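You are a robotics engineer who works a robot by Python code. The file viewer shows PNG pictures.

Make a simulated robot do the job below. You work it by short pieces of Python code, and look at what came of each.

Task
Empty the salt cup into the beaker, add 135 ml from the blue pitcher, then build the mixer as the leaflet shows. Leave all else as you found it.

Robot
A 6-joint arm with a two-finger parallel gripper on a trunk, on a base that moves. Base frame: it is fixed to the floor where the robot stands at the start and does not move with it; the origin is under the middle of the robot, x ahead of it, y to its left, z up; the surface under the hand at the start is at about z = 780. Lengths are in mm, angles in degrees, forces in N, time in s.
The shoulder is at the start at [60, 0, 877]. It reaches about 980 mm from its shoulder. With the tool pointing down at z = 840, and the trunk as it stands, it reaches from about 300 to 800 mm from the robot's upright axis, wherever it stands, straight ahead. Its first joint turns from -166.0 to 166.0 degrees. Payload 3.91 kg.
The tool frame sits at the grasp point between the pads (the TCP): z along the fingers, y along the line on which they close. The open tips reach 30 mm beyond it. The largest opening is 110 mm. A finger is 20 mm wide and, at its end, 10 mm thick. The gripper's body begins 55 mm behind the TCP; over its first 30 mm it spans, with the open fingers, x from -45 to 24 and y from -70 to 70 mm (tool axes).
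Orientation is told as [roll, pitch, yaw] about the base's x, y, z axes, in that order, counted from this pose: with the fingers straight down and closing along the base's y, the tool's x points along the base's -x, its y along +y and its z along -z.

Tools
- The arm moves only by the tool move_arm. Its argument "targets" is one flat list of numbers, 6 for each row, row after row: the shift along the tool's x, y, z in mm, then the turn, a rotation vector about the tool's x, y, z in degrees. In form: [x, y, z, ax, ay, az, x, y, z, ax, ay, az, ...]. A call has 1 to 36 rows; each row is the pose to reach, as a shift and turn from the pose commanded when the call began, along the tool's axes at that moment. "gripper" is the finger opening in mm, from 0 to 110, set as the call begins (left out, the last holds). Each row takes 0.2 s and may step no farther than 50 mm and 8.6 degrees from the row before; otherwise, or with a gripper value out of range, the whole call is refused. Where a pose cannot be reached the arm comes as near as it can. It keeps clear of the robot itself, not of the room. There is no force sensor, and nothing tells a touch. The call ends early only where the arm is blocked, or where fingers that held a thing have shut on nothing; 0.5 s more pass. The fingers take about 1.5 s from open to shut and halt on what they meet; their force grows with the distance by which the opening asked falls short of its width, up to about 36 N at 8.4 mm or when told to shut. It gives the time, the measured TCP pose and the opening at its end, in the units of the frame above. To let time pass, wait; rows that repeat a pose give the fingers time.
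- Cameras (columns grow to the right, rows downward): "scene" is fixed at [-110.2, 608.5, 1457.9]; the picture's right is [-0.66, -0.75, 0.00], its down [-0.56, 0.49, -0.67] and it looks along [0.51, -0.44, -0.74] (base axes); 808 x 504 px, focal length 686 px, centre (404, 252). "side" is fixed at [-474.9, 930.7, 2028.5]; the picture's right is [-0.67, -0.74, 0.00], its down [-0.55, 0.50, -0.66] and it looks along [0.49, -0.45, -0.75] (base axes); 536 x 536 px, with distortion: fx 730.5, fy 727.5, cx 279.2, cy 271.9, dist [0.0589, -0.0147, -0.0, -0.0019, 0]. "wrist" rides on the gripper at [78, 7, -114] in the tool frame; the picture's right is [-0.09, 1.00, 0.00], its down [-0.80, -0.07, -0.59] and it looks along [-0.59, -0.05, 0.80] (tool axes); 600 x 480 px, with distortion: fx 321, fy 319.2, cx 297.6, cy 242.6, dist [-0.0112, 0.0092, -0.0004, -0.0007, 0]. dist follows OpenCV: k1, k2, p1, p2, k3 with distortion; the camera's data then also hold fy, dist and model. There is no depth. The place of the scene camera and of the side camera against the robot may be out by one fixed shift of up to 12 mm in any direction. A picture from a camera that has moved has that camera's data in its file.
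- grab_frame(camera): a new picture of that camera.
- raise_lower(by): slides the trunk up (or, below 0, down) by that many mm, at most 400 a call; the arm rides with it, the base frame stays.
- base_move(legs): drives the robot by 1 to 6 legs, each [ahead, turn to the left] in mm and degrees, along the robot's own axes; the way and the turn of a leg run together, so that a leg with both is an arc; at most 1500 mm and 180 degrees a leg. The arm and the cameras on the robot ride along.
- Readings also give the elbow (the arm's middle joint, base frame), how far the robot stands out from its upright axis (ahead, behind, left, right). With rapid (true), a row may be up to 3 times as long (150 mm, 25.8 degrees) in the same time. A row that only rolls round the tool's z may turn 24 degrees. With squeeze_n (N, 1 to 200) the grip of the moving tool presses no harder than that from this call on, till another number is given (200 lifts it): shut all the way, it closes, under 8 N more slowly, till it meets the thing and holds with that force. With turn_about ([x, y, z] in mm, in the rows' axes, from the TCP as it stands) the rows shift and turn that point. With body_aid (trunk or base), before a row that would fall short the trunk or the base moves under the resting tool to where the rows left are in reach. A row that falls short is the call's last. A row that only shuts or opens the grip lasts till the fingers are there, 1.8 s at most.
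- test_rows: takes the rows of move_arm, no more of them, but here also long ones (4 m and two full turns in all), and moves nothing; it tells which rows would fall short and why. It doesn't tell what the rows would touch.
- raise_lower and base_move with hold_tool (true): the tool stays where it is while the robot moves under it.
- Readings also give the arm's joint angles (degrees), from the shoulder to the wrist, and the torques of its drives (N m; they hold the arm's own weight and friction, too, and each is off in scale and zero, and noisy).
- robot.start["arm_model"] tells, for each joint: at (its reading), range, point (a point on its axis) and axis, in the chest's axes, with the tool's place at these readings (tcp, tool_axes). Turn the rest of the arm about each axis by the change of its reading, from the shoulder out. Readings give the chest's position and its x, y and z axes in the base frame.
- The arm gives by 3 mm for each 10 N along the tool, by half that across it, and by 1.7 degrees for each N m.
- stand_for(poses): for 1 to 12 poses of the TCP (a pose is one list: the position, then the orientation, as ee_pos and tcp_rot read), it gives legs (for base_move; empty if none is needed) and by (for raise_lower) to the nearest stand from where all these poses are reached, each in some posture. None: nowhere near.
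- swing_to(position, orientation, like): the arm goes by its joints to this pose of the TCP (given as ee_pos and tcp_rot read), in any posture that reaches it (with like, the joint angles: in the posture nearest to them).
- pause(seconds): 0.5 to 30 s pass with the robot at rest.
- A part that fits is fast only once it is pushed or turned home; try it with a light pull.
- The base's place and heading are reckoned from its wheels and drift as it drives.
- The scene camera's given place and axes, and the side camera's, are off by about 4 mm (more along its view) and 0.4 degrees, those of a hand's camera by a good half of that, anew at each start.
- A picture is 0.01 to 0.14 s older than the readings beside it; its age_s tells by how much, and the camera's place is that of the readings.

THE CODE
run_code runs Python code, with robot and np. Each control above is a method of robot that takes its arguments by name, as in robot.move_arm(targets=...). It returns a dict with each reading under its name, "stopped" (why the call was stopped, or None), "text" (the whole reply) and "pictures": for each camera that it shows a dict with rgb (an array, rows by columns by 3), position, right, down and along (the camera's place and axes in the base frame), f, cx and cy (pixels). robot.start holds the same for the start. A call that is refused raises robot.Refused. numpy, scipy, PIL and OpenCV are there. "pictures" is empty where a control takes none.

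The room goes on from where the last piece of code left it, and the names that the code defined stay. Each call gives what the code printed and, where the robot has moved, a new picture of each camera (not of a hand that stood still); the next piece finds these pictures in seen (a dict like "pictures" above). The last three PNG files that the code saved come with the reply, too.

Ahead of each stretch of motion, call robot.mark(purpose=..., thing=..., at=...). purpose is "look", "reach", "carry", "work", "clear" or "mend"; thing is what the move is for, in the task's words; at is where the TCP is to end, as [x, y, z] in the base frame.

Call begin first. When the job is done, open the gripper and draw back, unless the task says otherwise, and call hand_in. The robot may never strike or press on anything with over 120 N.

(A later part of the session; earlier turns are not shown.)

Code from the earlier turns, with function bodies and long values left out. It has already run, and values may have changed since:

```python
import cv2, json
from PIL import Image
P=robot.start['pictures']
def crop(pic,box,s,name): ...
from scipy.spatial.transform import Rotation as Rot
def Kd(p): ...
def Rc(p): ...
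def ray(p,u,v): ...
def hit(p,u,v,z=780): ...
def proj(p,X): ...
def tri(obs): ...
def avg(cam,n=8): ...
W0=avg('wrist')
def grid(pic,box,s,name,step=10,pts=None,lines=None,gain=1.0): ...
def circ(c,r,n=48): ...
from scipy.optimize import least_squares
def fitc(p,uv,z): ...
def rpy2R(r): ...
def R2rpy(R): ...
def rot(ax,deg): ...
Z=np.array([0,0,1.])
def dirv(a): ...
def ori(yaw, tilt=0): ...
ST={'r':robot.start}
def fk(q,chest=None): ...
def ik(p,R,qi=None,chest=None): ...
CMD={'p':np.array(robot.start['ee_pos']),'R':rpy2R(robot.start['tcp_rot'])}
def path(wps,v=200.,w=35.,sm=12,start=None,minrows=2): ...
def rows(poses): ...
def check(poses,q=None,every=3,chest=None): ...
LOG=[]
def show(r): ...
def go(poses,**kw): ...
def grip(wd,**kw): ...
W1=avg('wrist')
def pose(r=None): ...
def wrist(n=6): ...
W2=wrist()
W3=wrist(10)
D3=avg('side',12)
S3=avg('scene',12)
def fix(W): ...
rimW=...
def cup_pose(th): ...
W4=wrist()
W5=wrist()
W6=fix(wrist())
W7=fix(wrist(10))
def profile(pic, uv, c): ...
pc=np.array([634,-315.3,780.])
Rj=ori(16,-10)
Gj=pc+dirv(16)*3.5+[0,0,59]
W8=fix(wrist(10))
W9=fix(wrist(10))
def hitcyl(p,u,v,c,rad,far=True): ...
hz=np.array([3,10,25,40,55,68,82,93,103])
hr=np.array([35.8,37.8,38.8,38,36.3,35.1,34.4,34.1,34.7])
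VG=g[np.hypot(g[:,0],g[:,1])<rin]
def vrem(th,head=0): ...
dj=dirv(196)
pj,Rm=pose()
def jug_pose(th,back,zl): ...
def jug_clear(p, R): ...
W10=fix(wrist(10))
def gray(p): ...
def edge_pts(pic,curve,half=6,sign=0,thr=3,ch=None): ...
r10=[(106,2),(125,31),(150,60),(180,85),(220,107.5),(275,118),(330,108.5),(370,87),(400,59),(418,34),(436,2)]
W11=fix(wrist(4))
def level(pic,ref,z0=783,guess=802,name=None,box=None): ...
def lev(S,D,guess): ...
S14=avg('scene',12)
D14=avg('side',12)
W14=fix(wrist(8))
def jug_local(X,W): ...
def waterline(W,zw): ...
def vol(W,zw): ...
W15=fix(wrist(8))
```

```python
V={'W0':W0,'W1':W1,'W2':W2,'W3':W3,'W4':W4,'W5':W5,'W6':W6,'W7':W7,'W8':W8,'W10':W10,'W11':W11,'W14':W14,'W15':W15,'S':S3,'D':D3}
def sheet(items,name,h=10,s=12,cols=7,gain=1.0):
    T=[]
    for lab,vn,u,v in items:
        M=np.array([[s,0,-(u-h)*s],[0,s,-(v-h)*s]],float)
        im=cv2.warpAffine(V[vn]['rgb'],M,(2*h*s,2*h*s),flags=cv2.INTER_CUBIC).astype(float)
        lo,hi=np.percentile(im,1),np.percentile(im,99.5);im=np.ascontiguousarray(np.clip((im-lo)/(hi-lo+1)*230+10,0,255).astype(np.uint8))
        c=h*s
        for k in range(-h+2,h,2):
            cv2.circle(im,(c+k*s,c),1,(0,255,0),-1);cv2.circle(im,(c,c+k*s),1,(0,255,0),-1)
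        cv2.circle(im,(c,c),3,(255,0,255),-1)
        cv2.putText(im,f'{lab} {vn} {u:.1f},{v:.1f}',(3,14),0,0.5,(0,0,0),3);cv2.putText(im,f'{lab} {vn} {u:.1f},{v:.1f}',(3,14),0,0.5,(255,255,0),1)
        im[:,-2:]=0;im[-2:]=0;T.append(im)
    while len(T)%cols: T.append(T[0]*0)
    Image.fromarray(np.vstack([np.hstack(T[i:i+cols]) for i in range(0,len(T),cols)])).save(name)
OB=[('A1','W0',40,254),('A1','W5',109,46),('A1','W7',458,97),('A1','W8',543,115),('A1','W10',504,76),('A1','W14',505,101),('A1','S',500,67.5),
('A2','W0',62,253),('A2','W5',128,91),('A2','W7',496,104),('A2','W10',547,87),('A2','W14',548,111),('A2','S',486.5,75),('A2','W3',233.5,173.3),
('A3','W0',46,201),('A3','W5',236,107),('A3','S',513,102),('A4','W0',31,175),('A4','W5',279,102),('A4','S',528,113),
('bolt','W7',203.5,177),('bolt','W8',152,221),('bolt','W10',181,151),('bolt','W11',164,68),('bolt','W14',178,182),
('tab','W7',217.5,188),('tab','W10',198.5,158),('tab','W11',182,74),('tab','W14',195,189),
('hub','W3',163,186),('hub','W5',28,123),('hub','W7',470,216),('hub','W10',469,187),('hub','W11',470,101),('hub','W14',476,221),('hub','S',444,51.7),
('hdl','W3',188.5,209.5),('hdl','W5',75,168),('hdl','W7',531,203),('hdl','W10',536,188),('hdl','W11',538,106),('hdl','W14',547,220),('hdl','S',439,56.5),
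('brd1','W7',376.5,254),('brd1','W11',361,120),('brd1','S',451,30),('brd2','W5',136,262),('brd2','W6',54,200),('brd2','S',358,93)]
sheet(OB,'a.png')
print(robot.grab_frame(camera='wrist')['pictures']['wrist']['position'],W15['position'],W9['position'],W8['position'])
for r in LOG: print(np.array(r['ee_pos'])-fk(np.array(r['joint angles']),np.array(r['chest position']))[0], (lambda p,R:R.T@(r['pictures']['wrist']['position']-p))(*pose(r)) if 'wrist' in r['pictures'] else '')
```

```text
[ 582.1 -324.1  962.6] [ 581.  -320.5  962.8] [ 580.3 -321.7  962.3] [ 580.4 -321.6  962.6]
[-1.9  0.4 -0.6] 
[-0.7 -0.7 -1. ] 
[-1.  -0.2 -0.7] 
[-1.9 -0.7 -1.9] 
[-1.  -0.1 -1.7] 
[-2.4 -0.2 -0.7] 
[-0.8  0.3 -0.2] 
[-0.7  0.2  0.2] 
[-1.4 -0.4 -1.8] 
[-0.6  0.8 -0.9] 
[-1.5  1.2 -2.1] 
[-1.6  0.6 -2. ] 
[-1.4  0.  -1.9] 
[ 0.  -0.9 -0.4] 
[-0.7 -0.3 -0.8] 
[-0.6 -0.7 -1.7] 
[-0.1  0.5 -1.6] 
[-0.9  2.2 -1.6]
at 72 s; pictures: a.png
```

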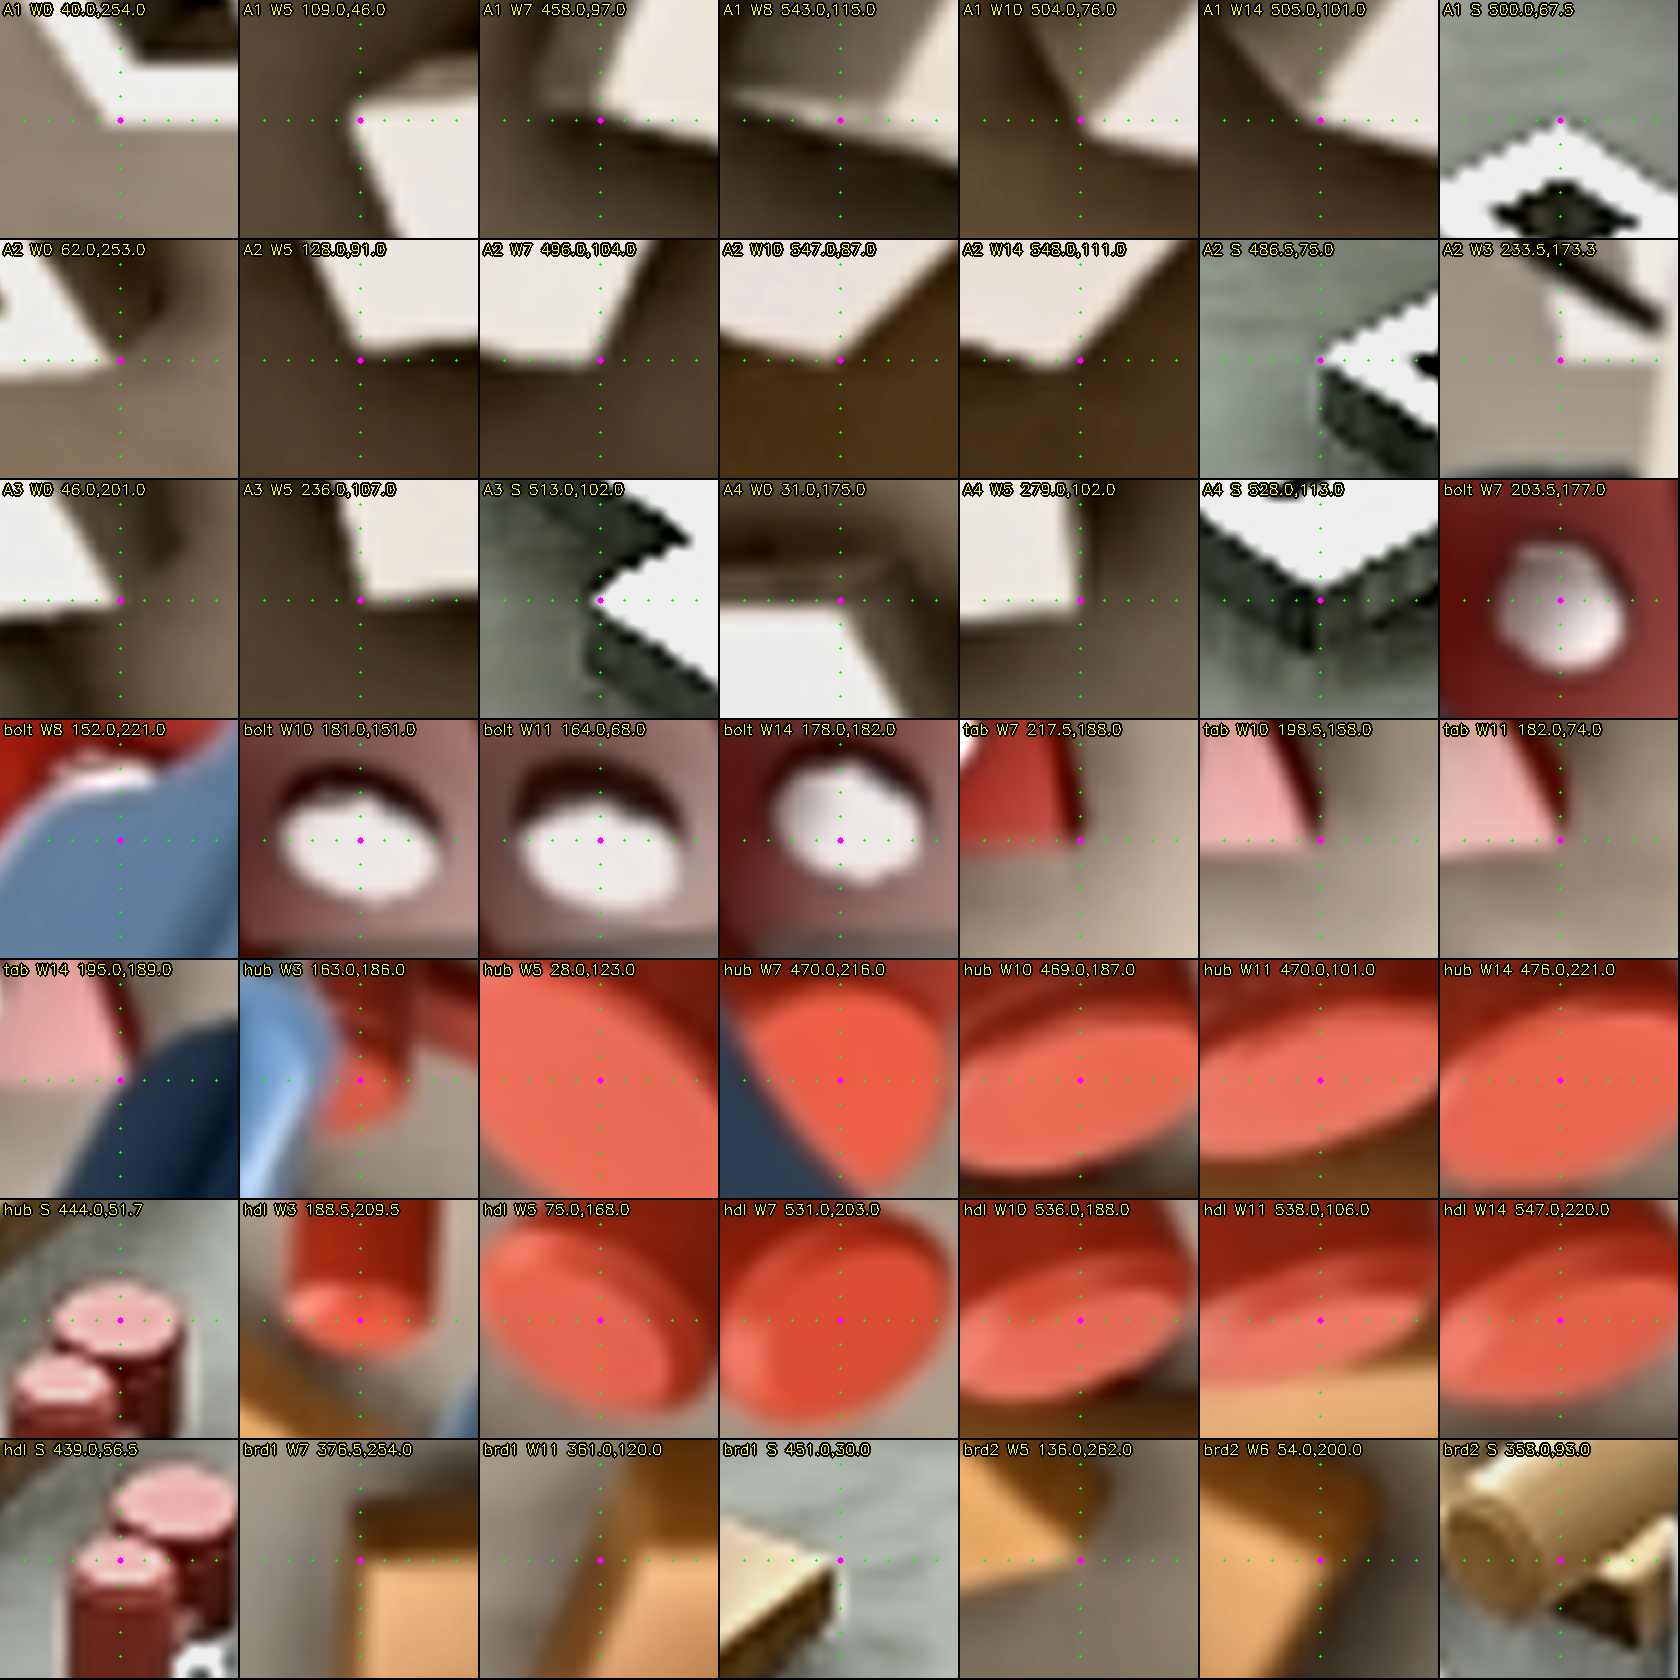

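```python
OB=[('A1','W0',38.9,254.6),('A1','W5',107.7,44.7),('A1','W7',457.8,96),('A1','W8',545.9,116.3),('A1','W10',504.4,77.2),('A1','W14',504.6,101.2),('A1','S',500,67.4),
('A2','W0',61.8,253.5),('A2','W5',127.8,90.2),('A2','W7',495.5,105),('A2','W10',546.4,87.3),('A2','W14',546.8,111.9),('A2','S',486.4,74.9),('A2','W3',233.8,173.4),
('A3','W0',46.2,201.5),('A3','W5',236.7,107.5),('A3','S',512.2,102),('A4','W0',31.2,175.5),('A4','W5',278.8,103),('A4','S',527.8,112.2),
('bolt','W7',203.7,177.6),('bolt','W10',181,151.8),('bolt','W11',164.2,69.3),('bolt','W14',178.8,180.6),
('tab','W7',217,188.4),('tab','W10',198.2,158.9),('tab','W11',182.2,74.6),('tab','W14',195.8,189.6),
('hub','W10',468.6,188.4),('hub','W11',468.8,101),('hub','W14',476,222.7),('hub','S',443.8,51.5),
('hdl','W3',188.3,210.1),('hdl','W5',73.1,169.1),('hdl','W7',530.6,204.2),('hdl','W10',535.2,189.9),('hdl','W11',536.8,107.7),('hdl','W14',547,221.5),('hdl','S',439,56.4),
('brd1','W7',377.2,254.5),('brd1','W11',364.3,119),('brd1','S',450.8,29.8),('brd2','W5',136,262),('brd2','W6',54,199.8)]
FING=[(80,1,-1,213,184.2),(80,1,1,377,171.3),(99.8,1,-1,193.5,186),(99.8,1,1,397.8,170),(99.8,-1,-1,203.5,218),(99.8,-1,1,394,204.5)]
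def findlog(W):
    for r in [robot.start]+LOG:
        if np.allclose(r['ee_pos'],W['pose'][0]): return r
def best(W):
    r=W.get('r') or findlog(W);W['r']=r
    pf,Rf,_=fk(np.array(r['joint angles']),np.array(r['chest position']));pf=pf+[-1.05,0.1,-1.1]
    ps=[np.array(r['ee_pos']),pf];Rs=[rpy2R(r['tcp_rot']),Rf]
    if 'raw' in W: ps.append(W['raw']['position']-Rs[0]@[77.7,6.6,-113.7])
    W['best']=(np.mean(ps,0),Rot.from_matrix(np.array(Rs)).mean().as_matrix());return W
for k in V:
    if k[0]=='W': best(V[k])
HE0={'t':np.array([78,7,-114.]),'R':Rot.from_matrix([[-0.0884,0.9961,0.0012],[-0.801,-0.0704,-0.5945],[-0.592,-0.0536,0.8041]]).as_matrix()}
SC0={k:(np.array(P[c]['position']),Rc(P[c])) for k,c in(('S','scene'),('D','side'))}
def pj_(pic,c):
    K,d=Kd(pic);x=c[...,0]/c[...,2];y=c[...,1]/c[...,2];r2=x*x+y*y;k=1+d[0]*r2+d[1]*r2*r2
    return np.stack([K[0,0]*(x*k+2*d[2]*x*y+d[3]*(r2+2*x*x))+K[0,2],K[1,1]*(y*k+d[2]*(r2+2*y*y)+2*d[3]*x*y)+K[1,2]],-1)
rv=lambda a:Rot.from_rotvec(np.radians(a)).as_matrix()
def BA(OB,verbose=True):
    names=sorted({o[0] for o in OB});vs=sorted({o[1] for o in OB})
    X0=np.array([tri([(V[v],a,b) for n,v,a,b in OB if n==nm])[0] for nm in names])
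    def unpack(x):
        t=HE0['t']+x[:3];Rh=HE0['R']@rv(x[3:6]);cams={}
        for i,v in enumerate(vs):
            d=x[9+6*i:15+6*i]
            if v[0]=='W': p,R=V[v]['best'];R=rv(d[3:])@R;cams[v]=(p+d[:3]+R@t,Rh@R.T)
            else: cams[v]=(SC0[v][0]+d[:3],SC0[v][1]@rv(d[3:]))
        return t,Rh,cams,X0+x[9+6*len(vs):].reshape(-1,3)
    def f(x):
        t,Rh,cams,X=unpack(x);e=[]
        for n,v,a,b in OB: e+=list((pj_(V[v],cams[v][1]@(X[names.index(n)]-cams[v][0]))-[a,b])/0.45)
        for w,sx,sy,a,b in FING: e+=list((pj_(W0,Rh@(np.array([sx*(10+x[6]),sy*(w/2+x[7]),30+x[8]])-t))-[a,b])/0.6)
        e+=list(x[:3]/2.5)+list(x[3:6]/0.3)+list(x[6:9]/[1,0.7,0.7])
        for i,v in enumerate(vs):
            d=x[9+6*i:15+6*i];e+=list(d/([.45]*3+[.07]*3 if v[0]=='W' else [8]*3+[.4]*3))
        return np.array(e)
    r=least_squares(f,np.zeros(9+6*len(vs)+X0.size),loss='soft_l1',f_scale=2);t,Rh,cams,X=unpack(r.x)
    sd=np.sqrt(np.diag(np.linalg.inv(r.jac.T@r.jac)))
    with np.printoptions(precision=2):
        print('t',t,'rot',r.x[3:6],'fing',r.x[6:9],'sd',sd[:6],'rms px',np.sqrt(np.mean(r.fun[:2*len(OB)]**2))*.45,'fing res',r.fun[2*len(OB):2*len(OB)+12]*.6)
        if verbose:
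            for i,v in enumerate(vs): print(v,r.x[9+6*i:15+6*i])
        for n,x in zip(names,X): print(n,x)
    return t,Rh,cams,dict(zip(names,X))
t,Rh,cams,XX=BA(OB)
```

```text
t [  78.05    7.33 -117.59] rot [0.07 0.07 0.36] fing [-0.31  0.85 -0.68] sd [0.61 0.36 0.59 0.09 0.14 0.08] rms px 0.35151375648088556 fing res [ 0.02 -0.17  0.26  0.32  0.18 -0.49 -0.13  0.09  0.02 -0.09 -0.11 -0.03]
S [ 3.75  0.22  1.94  0.    0.13 -0.21]
W0 [-0.08 -0.06  0.03 -0.01  0.   -0.02]
W10 [ 0.16  0.12 -0.1   0.03  0.02 -0.09]
W11 [-1.05 -1.38  0.6  -0.12  0.    0.05]
W14 [ 0.3   0.44 -0.47  0.03 -0.02  0.05]
W3 [ 0.03 -0.04 -0.03 -0.01  0.   -0.01]
W5 [ 0.33  0.07  0.16  0.   -0.03  0.  ]
W6 [-0.01 -0.   -0.01 -0.    0.   -0.  ]
W7 [ 0.41  0.36 -0.13  0.03 -0.02 -0.02]
W8 [-0.46 -0.06 -0.02 -0.    0.01  0.02]
A1 [ 571.33 -200.33  791.57]
A2 [ 572.82 -167.91  790.83]
A3 [ 489.35 -142.7   791.25]
A4 [ 453.79 -141.43  790.88]
bolt [ 673.49 -398.36  787.2 ]
brd1 [ 722.28 -224.71  790.28]
brd2 [665.82  28.7  791.56]
hdl [ 641.07 -118.46  814.7 ]
hub [ 667.37 -155.3   797.6 ]
tab [ 682.88 -386.8   784.18]
at 72 s; pictures: none, as the robot has not moved
```

```python
HE={'t':t,'R':Rh}
def fix(W):
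    p,R=W['best'];W['position']=p+R@HE['t'];W['right'],W['down'],W['along']=HE['R']@R.T;return W
def wrist(name,n=6):
    W=avg('wrist',n);W['pose']=pose();W['r']=ST['r'];W['cmd']=(CMD['p'].copy(),CMD['R'].copy());W['width']=ST['r']['width']
    W['raw']={k:np.array(W[k]) for k in('position','right','down','along')};V[name]=fix(best(W))
    print(name,'best-cmd',np.round(W['best'][0]-CMD['p'],2).tolist(),np.degrees(Rot.from_matrix(W['best'][1]@CMD['R'].T).as_rotvec()).round(2).tolist());return W
def fixS(S,k='S'):
    S['position']=cams[k][0];S['right'],S['down'],S['along']=cams[k][1];return S
def refix():
    for k in V:
        if k[0]=='W': fix(V[k])
    fixS(V['S'])
refix()
for z in(876,878,880,882): print(z,fitc(W10,r10,z),fitc(W3,rimW,z))
Rb=ori(6,0);bk=np.array([509.5,-349.5,780.])
robot.mark(purpose='clear',thing='blue pitcher',at=list(Gj+[0,0,90]))
pa=path([(Gj+[0,0,92],Rj),(bk+[0,0,158],Rb)],v=170,w=30,sm=10)
print(np.array([p for p,R in pa]))
robot.mark(purpose='reach',thing='beaker',at=list(bk+[0,0,72]))
r=go(pa,gripper=104)
W16=wrist('W16')
grid(W16,(190,20,410,260),5,'a.png',lines=[circ([509.5,-349.5,879],39.2)])
```

```text
876 (array([ 512.5, -350.1,   41.2]), np.float64(0.15)) (array([ 509.9, -344.4,   41.3]), np.float64(0.22))
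878 (array([ 511.7, -350.2,   40.3]), np.float64(0.15)) (array([ 509.9, -347.4,   40.6]), np.float64(0.21))
880 (array([ 510.9, -350.3,   39.3]), np.float64(0.15)) (array([ 510. , -350.3,   39.9]), np.float64(0.21))
882 (array([ 510.1, -350.4,   38.4]), np.float64(0.14)) (array([ 510. , -353.3,   39.1]), np.float64(0.2))
[[ 637.4 -314.3  844.1]
 [ 637.4 -314.3  869.9]
 [ 637.3 -314.4  902.3]
 [ 629.4 -316.5  927.1]
 [ 602.3 -324.   932.9]
 [ 571.  -332.6  934.6]
 [ 539.7 -341.2  936.3]
 [ 514.9 -348.   937.7]
 [ 509.5 -349.5  938. ]]
t 74.1 pos [509.4, -351.3, 937.1] rot [-0.1, 0.1, 5.8] w 104.5 err [-0.1 -1.8 -0.9] [-0.1  0.1 -0.2] stop None
   q [37.9, 25.5, 0.0, 82.6, -0.1, 71.9, -43.7] tq [-0.4, -17.61, 0.58, -8.71, -0.13, 0.08, -0.01] chest [1.2, -0.2, 877.3]
W16 best-cmd [0.46, -1.28, -0.82] [-0.09, 0.07, -0.18]
at 74 s; pictures: scene, wrist, side, a.png
```

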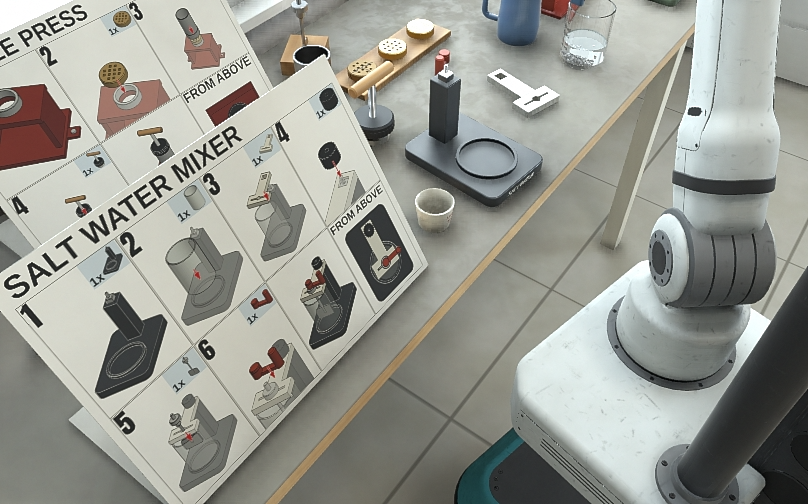

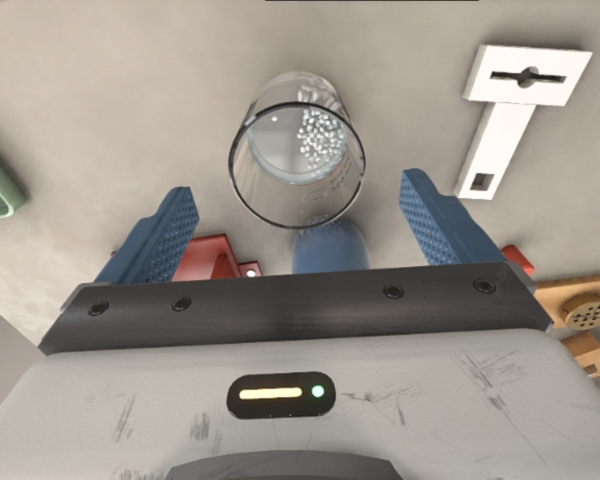

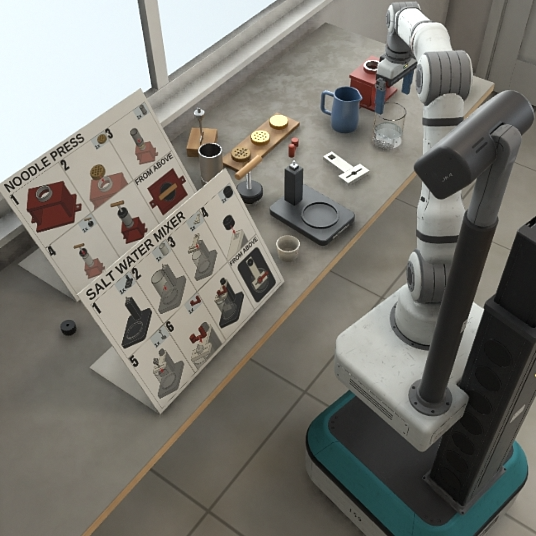

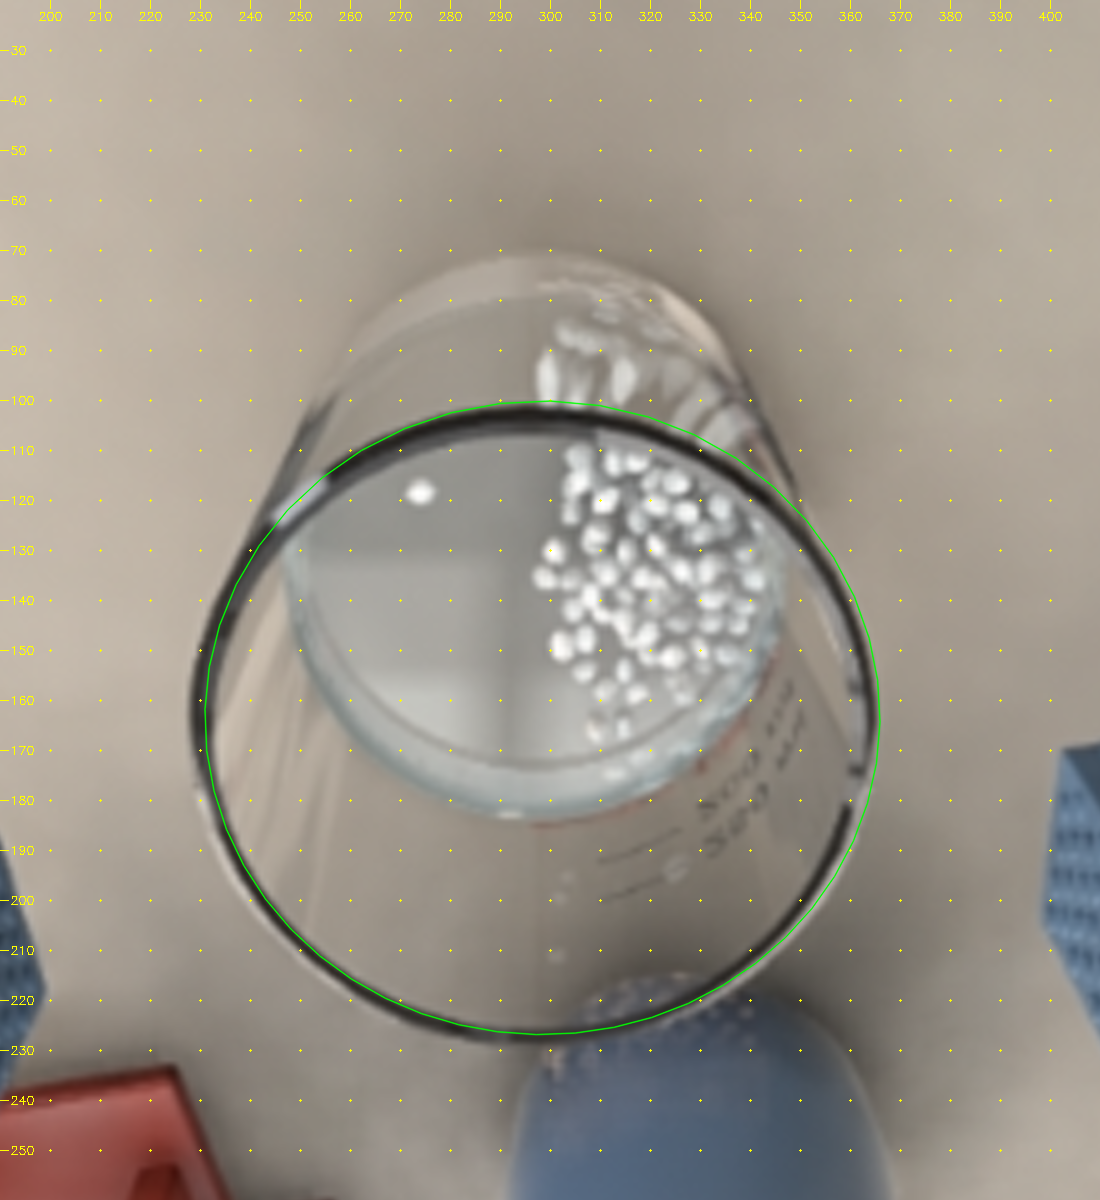

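```python
CMD['p']=CMD['p']+[0.5,-0.6,-0.7]
bk=np.array([510.3,-350.5,780.]);Gb=bk+[0,0,70]
r=go(path([(Gb+[0,0,62],Rb),(Gb,Rb)],v=130))
r=grip(0,squeeze_n=25)
W17=wrist('W17')
L=[circ([405,1,805],42),circ([405,1,805],46)]
a=grid(W0,(30,40,230,220),5,None,lines=L);b=grid(W6,(40,0,360,220),4,None,lines=L)
Image.fromarray(a).save('a.png');Image.fromarray(b).save('b.png')
grid(W17,(150,90,450,290),5,'c.png')
```

```text
t 75.8 pos [510.1, -349.6, 850.2] rot [-0.1, 0.2, 5.8] w 104.5 err [-0.2  0.9  0.2] [-0.1  0.2 -0.2] stop None
   q [37.8, 29.5, 0.0, 90.3, -0.2, 60.2, -43.6] tq [-0.07, -18.46, 0.19, -7.77, -0.05, -0.06, -0.04] chest [1.1, -0.1, 877.4]
t 77.5 pos [510.4, -349.7, 849.7] rot [0.0, 0.2, 5.8] w 78.9 err [ 0.1  0.8 -0.3] [-0.   0.2 -0.2] stop None
   q [37.8, 29.6, 0.0, 90.2, -0.2, 60.3, -43.6] tq [-0.18, -19.73, 0.43, -9.01, 0.01, -0.1, 0.0] chest [1.2, -0.2, 877.3]
W17 best-cmd [0.16, 0.59, -0.77] [-0.05, 0.19, -0.15]
at 78 s; pictures: scene, wrist, side, a.png, b.png, c.png
```

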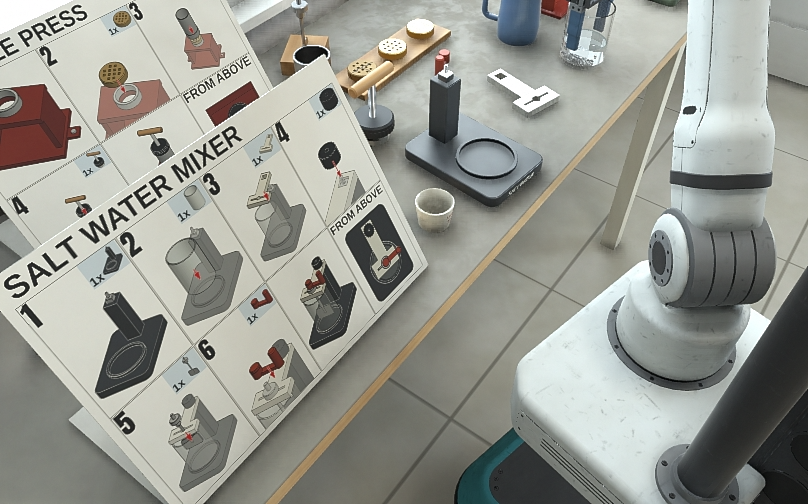

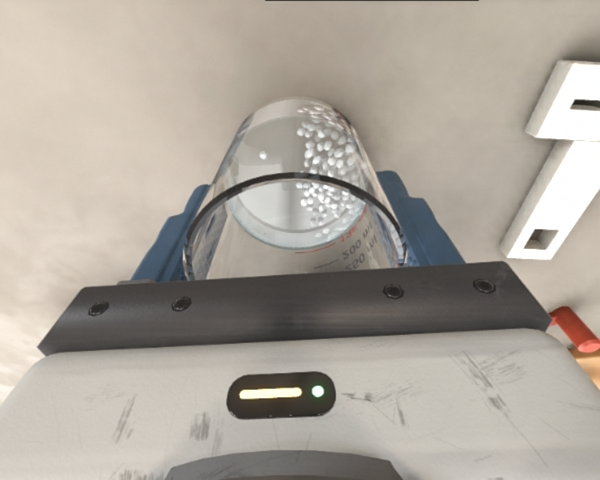

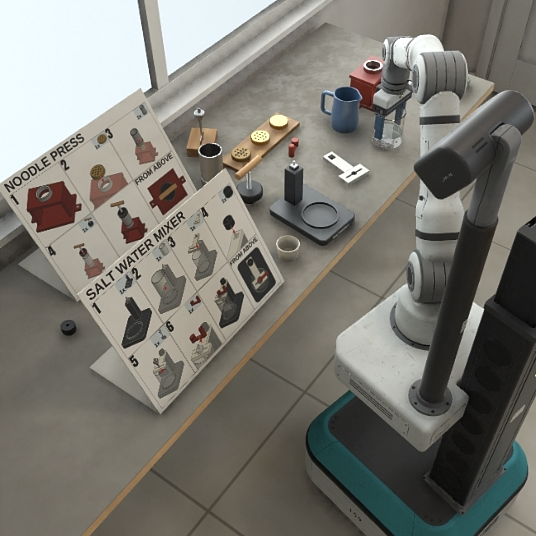

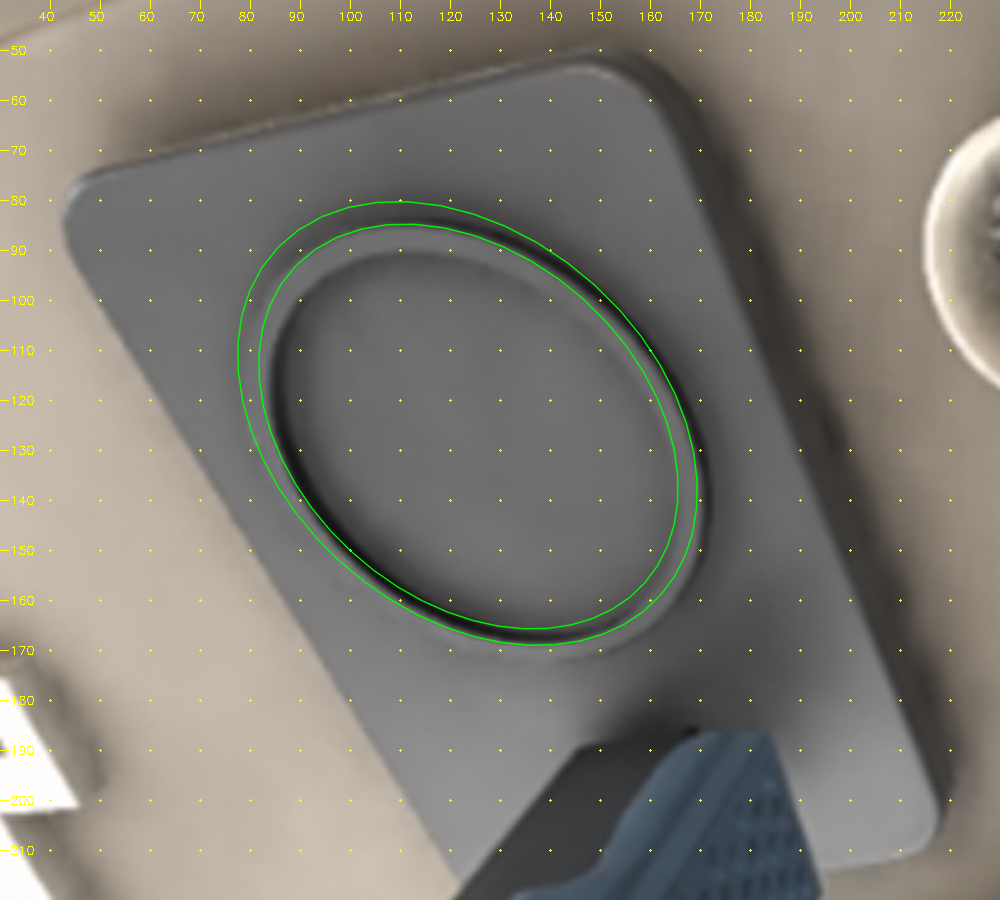

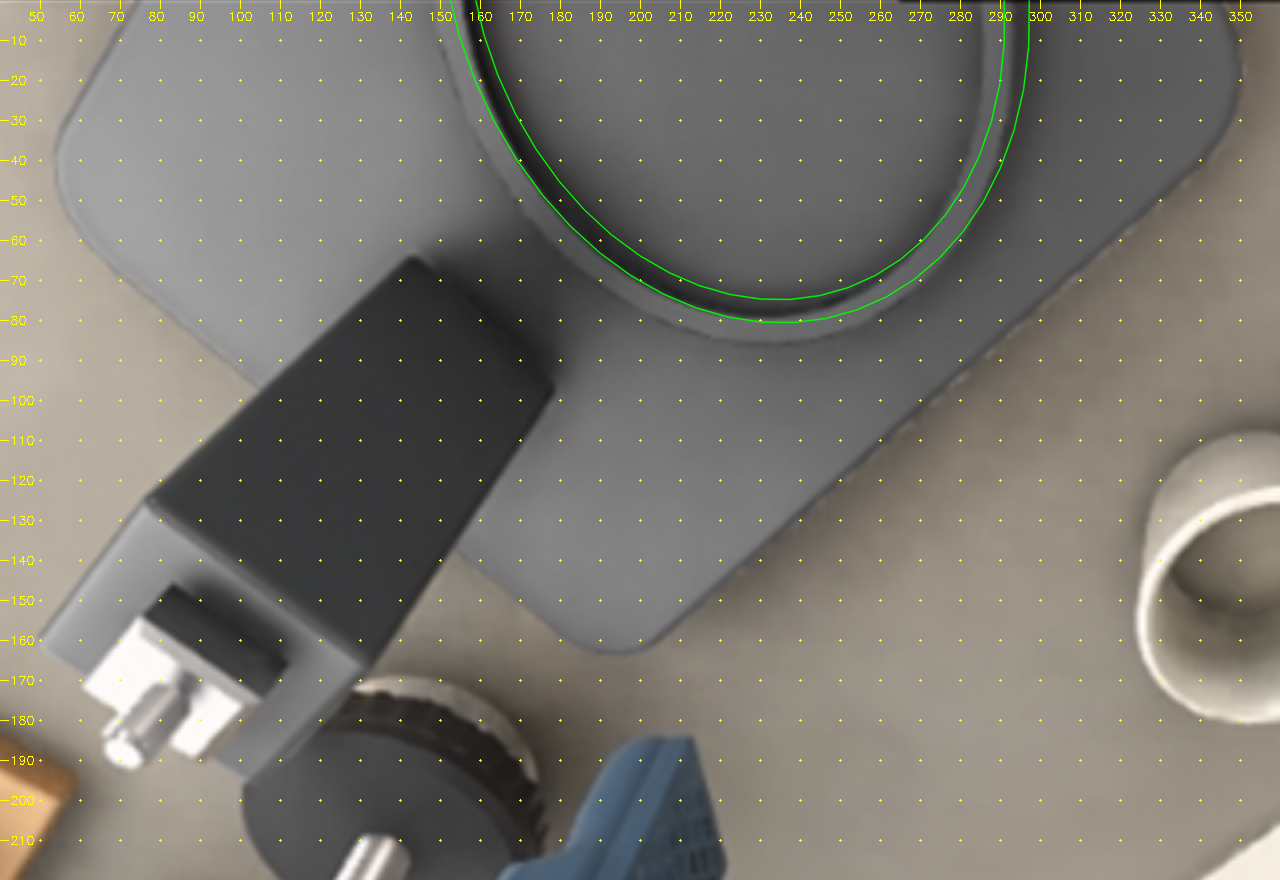

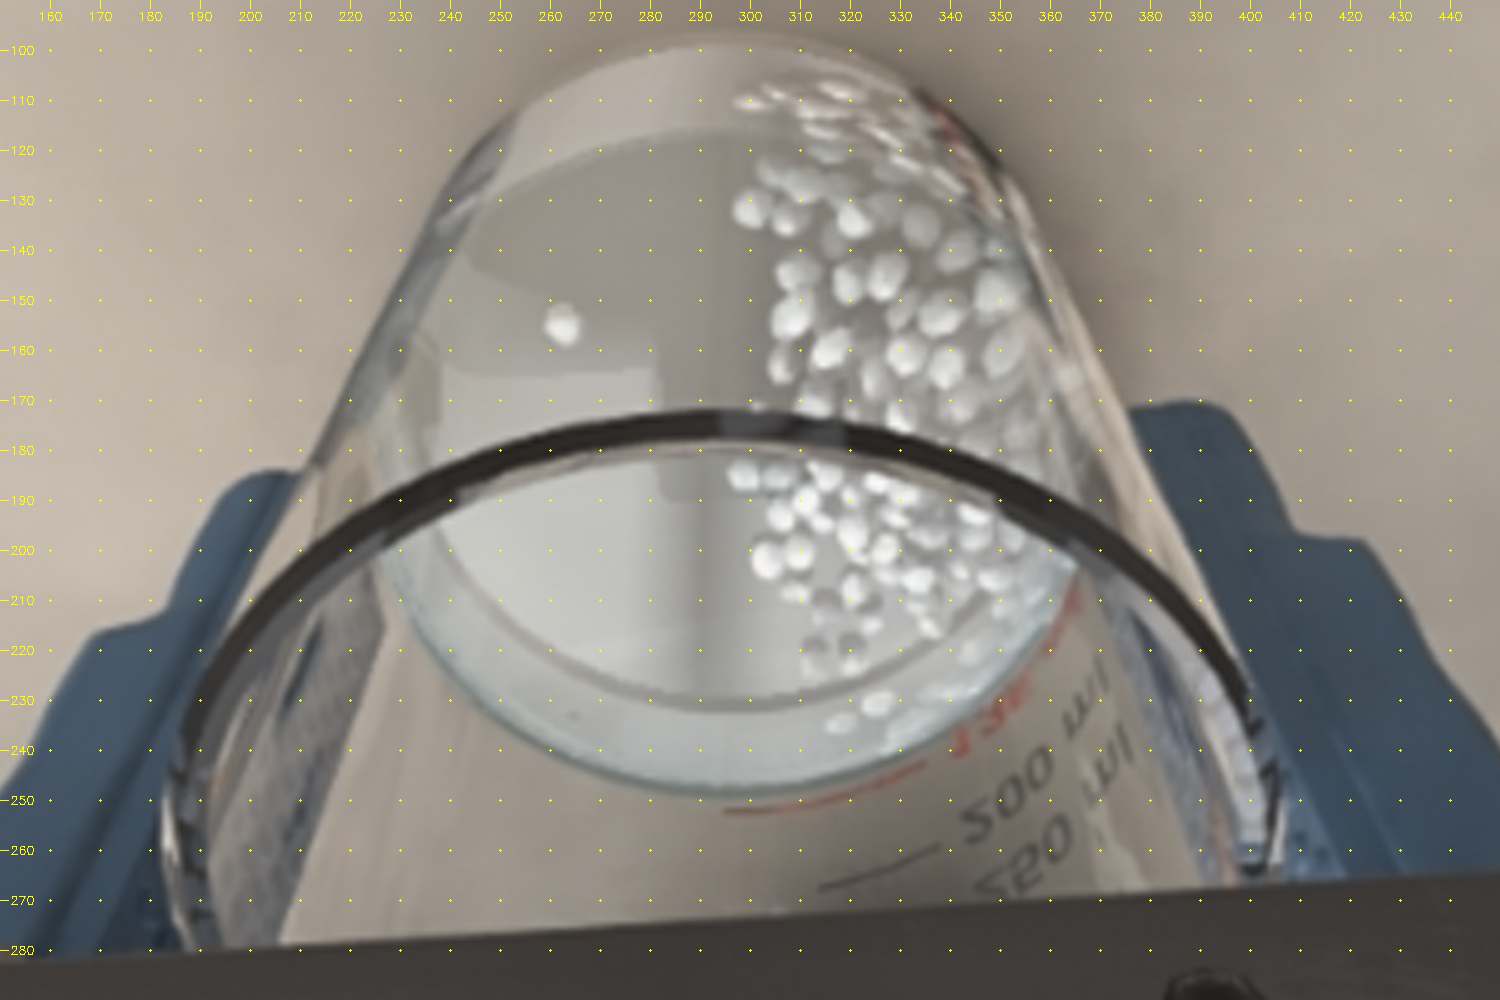

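```python
ri6=[(156.5,5),(161,23),(170,41),(185,59),(200,70),(217,77.3),(232,79.3),(250,76.5),(268,64),(281,43),(286,18)]
ri0=[(84,118),(87,101),(97,92.5),(112,90),(135,97),(155,115),(165,135),(164,152),(155,164),(138,168.5),(120,164.5),(100,151),(88,134)]
for z in(798,801,804,807): print(z,fitc(W6,ri6,z),fitc(W0,ri0,z))
S=V['S']
print('stud',tri([(W6,71,188),(S,445.7,64.3)]))
print('post top',tri([(W6,132.5,167.5),(S,446.8,87.5)]),tri([(W6,76,125),(S,460.5,79)]),tri([(W6,101,196),(S,429.5,79)]))
print('tenon',tri([(W6,105,175),(S,446,77.6)]),tri([(W6,74,154),(S,453.5,72.8)]))
print('foot',tri([(W6,179,97),(S,445,142.8)]),tri([(W6,143.5,63.5),(S,457.5,133.8),(W0,145.5,189.5)]))
r17=[(187,235),(196,217),(215,197),(245,180),(293,171.7),(335,178),(370,196),(392,218),(402,237)]
for z in(879,880,881): print(fitc(W17,r17,z))
```

```text
798 (array([410.9,   2.6,  42.8]), np.float64(0.38)) (array([410.9,  -3.5,  42. ]), np.float64(1.24))
801 (array([410.2,   2.6,  42.3]), np.float64(0.38)) (array([410.1,  -1.8,  41.7]), np.float64(1.23))
804 (array([409.5,   2.5,  41.8]), np.float64(0.38)) (array([409.3,  -0.2,  41.3]), np.float64(1.22))
807 (array([408.8,   2.4,  41.3]), np.float64(0.37)) (array([408.5,   1.5,  40.9]), np.float64(1.21))
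stud (array([492.9,  12.4, 925.3]), [array([ 0.8, -0.8]), array([-0.2, -0.3])])
post top (array([475.4,  25.9, 902.5]), [array([ 1.1, -1.5]), array([-0.4, -0.6])]) (array([479.6,  -5.1, 900.8]), [array([ 1.3, -1.8]), array([-0.5, -0.6])]) (array([508.5,  28.5, 901.2]), [array([ 1.3, -1.5]), array([-0.4, -0.7])])
tenon (array([484.5,  19.2, 911.1]), [array([ 1.2, -1.4]), array([-0.4, -0.6])]) (array([486.2,   3.1, 911.3]), [array([ 1.3, -1.6]), array([-0.4, -0.6])])
foot (array([473.7,  25. , 804. ]), [array([ 0.4, -0.7]), array([-0.3, -0.3])]) (array([477.9,  -5. , 802.8]), [array([ 0.4, -0.5]), array([-0.5, -0. ]), array([-0.5, -0. ])])
(array([ 511.1, -350.2,   39.7]), np.float64(0.18))
(array([ 510.2, -350.2,   39.2]), np.float64(0.18))
(array([ 509.3, -350.2,   38.8]), np.float64(0.18))
at 78 s; pictures: none, as the robot has not moved
```

```python
ring=np.array([409,2.,800])
robot.mark(purpose='carry',thing='beaker',at=list(ring+[0,0,70]))
pa=path([(Gb+[-3,5,45],Rb),([402,-50,897],Rb),(ring+[0,0,90],Rb,0.6)],v=130,sm=22)
r=go(pa)
W18=wrist('W18');S18=fixS(avg('scene'))
L=[circ([409,2,806],41.5),circ([409,2,806],45.5)]
grid(W18,(150,40,450,290),4.5,'a.png',lines=L)
grid(S18,(420,50,550,200),7,'b.png',lines=L)
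```

```text
t 82.2 pos [411.3, 1.9, 890.5] rot [0.0, 0.2, 5.8] w 78.9 err [ 2.3 -0.1  0.5] [-0.   0.2 -0.2] stop None
   q [-0.4, -1.7, 0.0, 126.8, -0.1, 55.1, -5.5] tq [-0.1, -9.02, 0.53, -9.05, -0.04, 0.05, -0.01] chest [1.2, -0.1, 877.3]
W18 best-cmd [1.31, -0.05, 0.75] [-0.05, 0.2, -0.12]
at 82 s; pictures: scene, wrist, side, a.png, b.png
```

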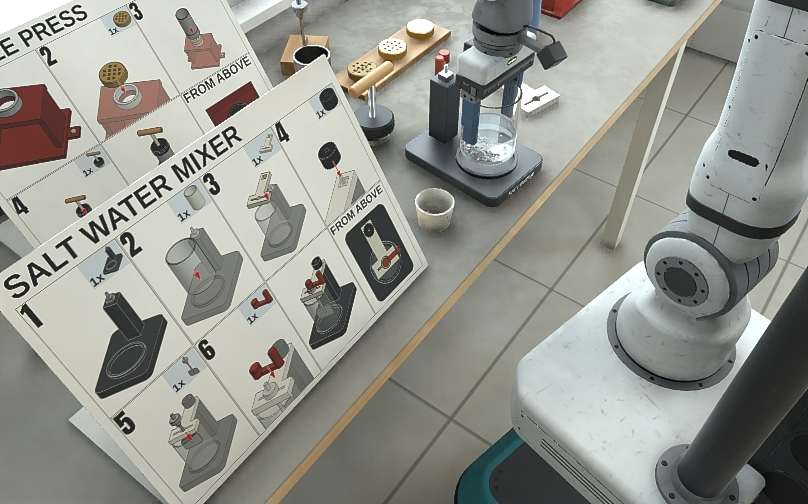

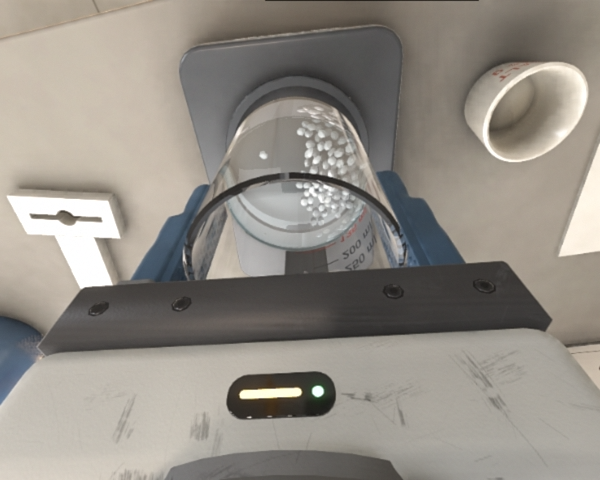

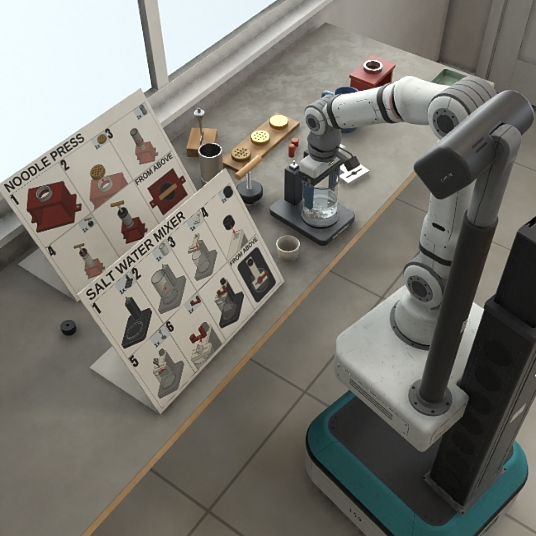

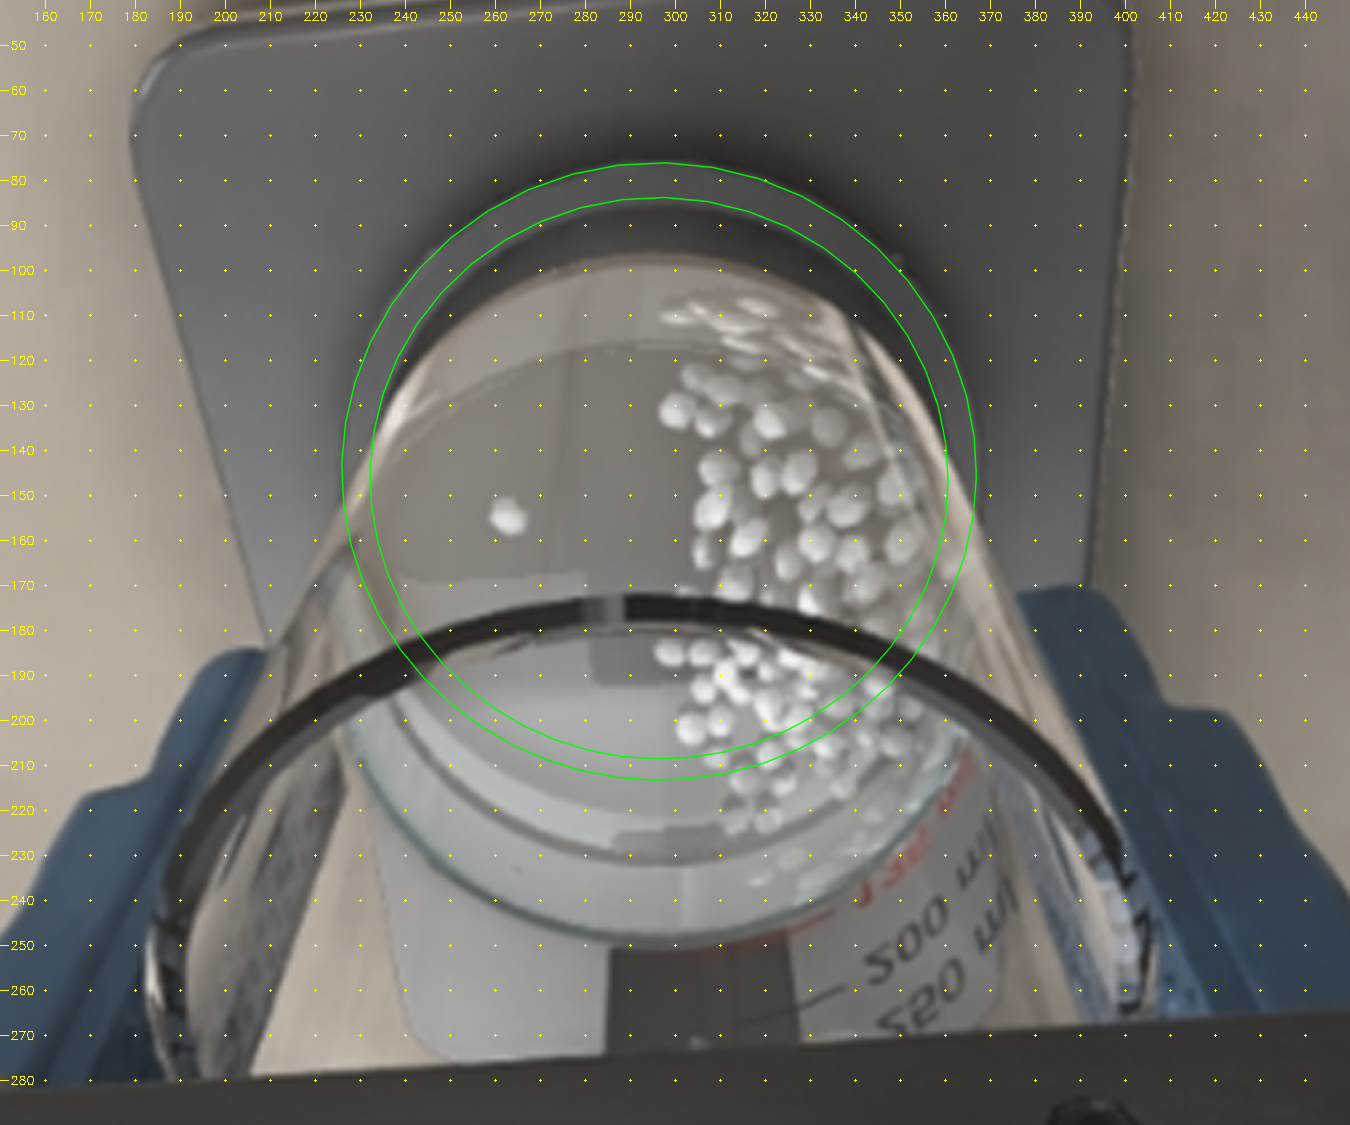

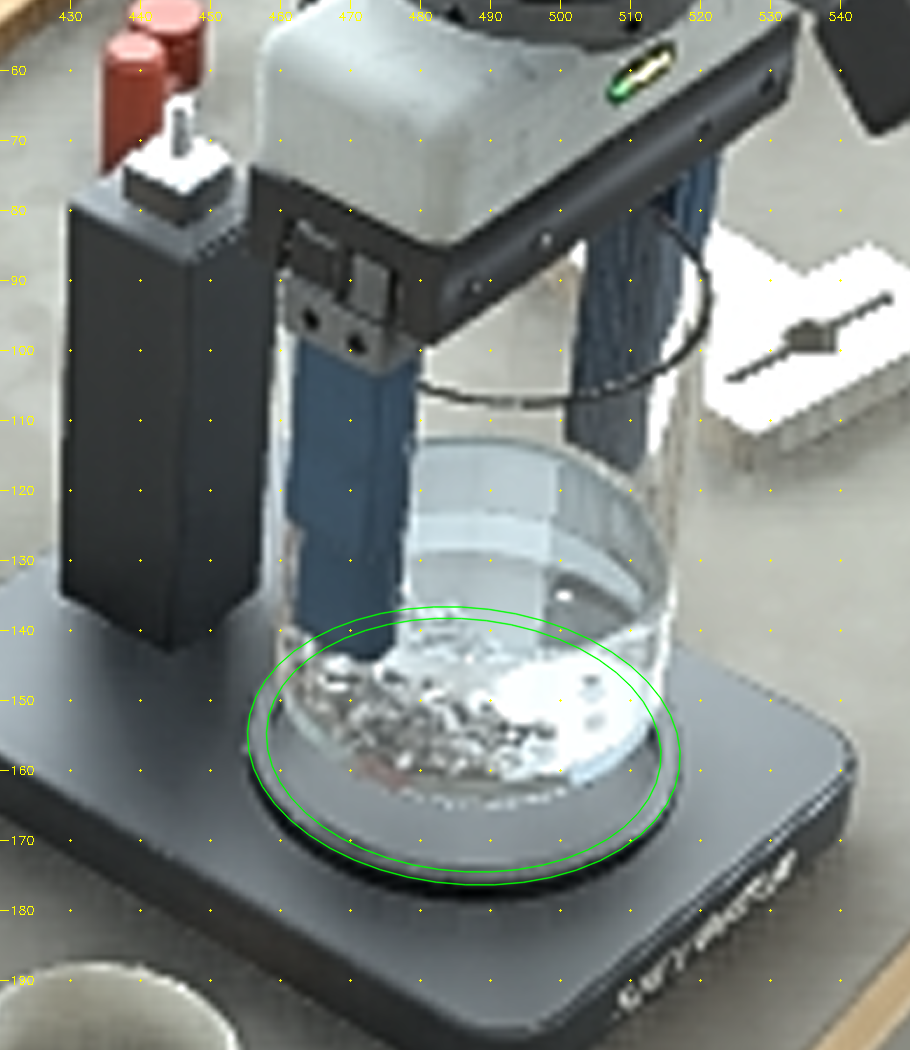

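```python
r=go(path([([408.6,2.2,868.8],Rb)],v=35,sm=10))
W19=wrist('W19');S19=fixS(avg('scene'))
a=grid(W19,(190,50,410,200),4,None);b=grid(S19,(430,110,550,210),6,None)
Image.fromarray(np.hstack([a,b])).save('a.png')
```

```text
t 83.6 pos [409.1, 2.8, 870.9] rot [0.0, 0.2, 5.8] w 78.9 err [0.5 0.6 2.1] [-0.   0.2 -0.2] stop None
   q [-0.5, -0.1, 0.0, 128.6, -0.1, 51.7, -5.3] tq [-1.36, -7.64, 0.37, -5.82, 0.11, 0.14, 0.06] chest [1.0, -0.2, 877.5]
W19 best-cmd [1.15, 0.59, 2.12] [-0.05, 0.2, -0.17]
at 84 s; pictures: scene, wrist, side, a.png
```

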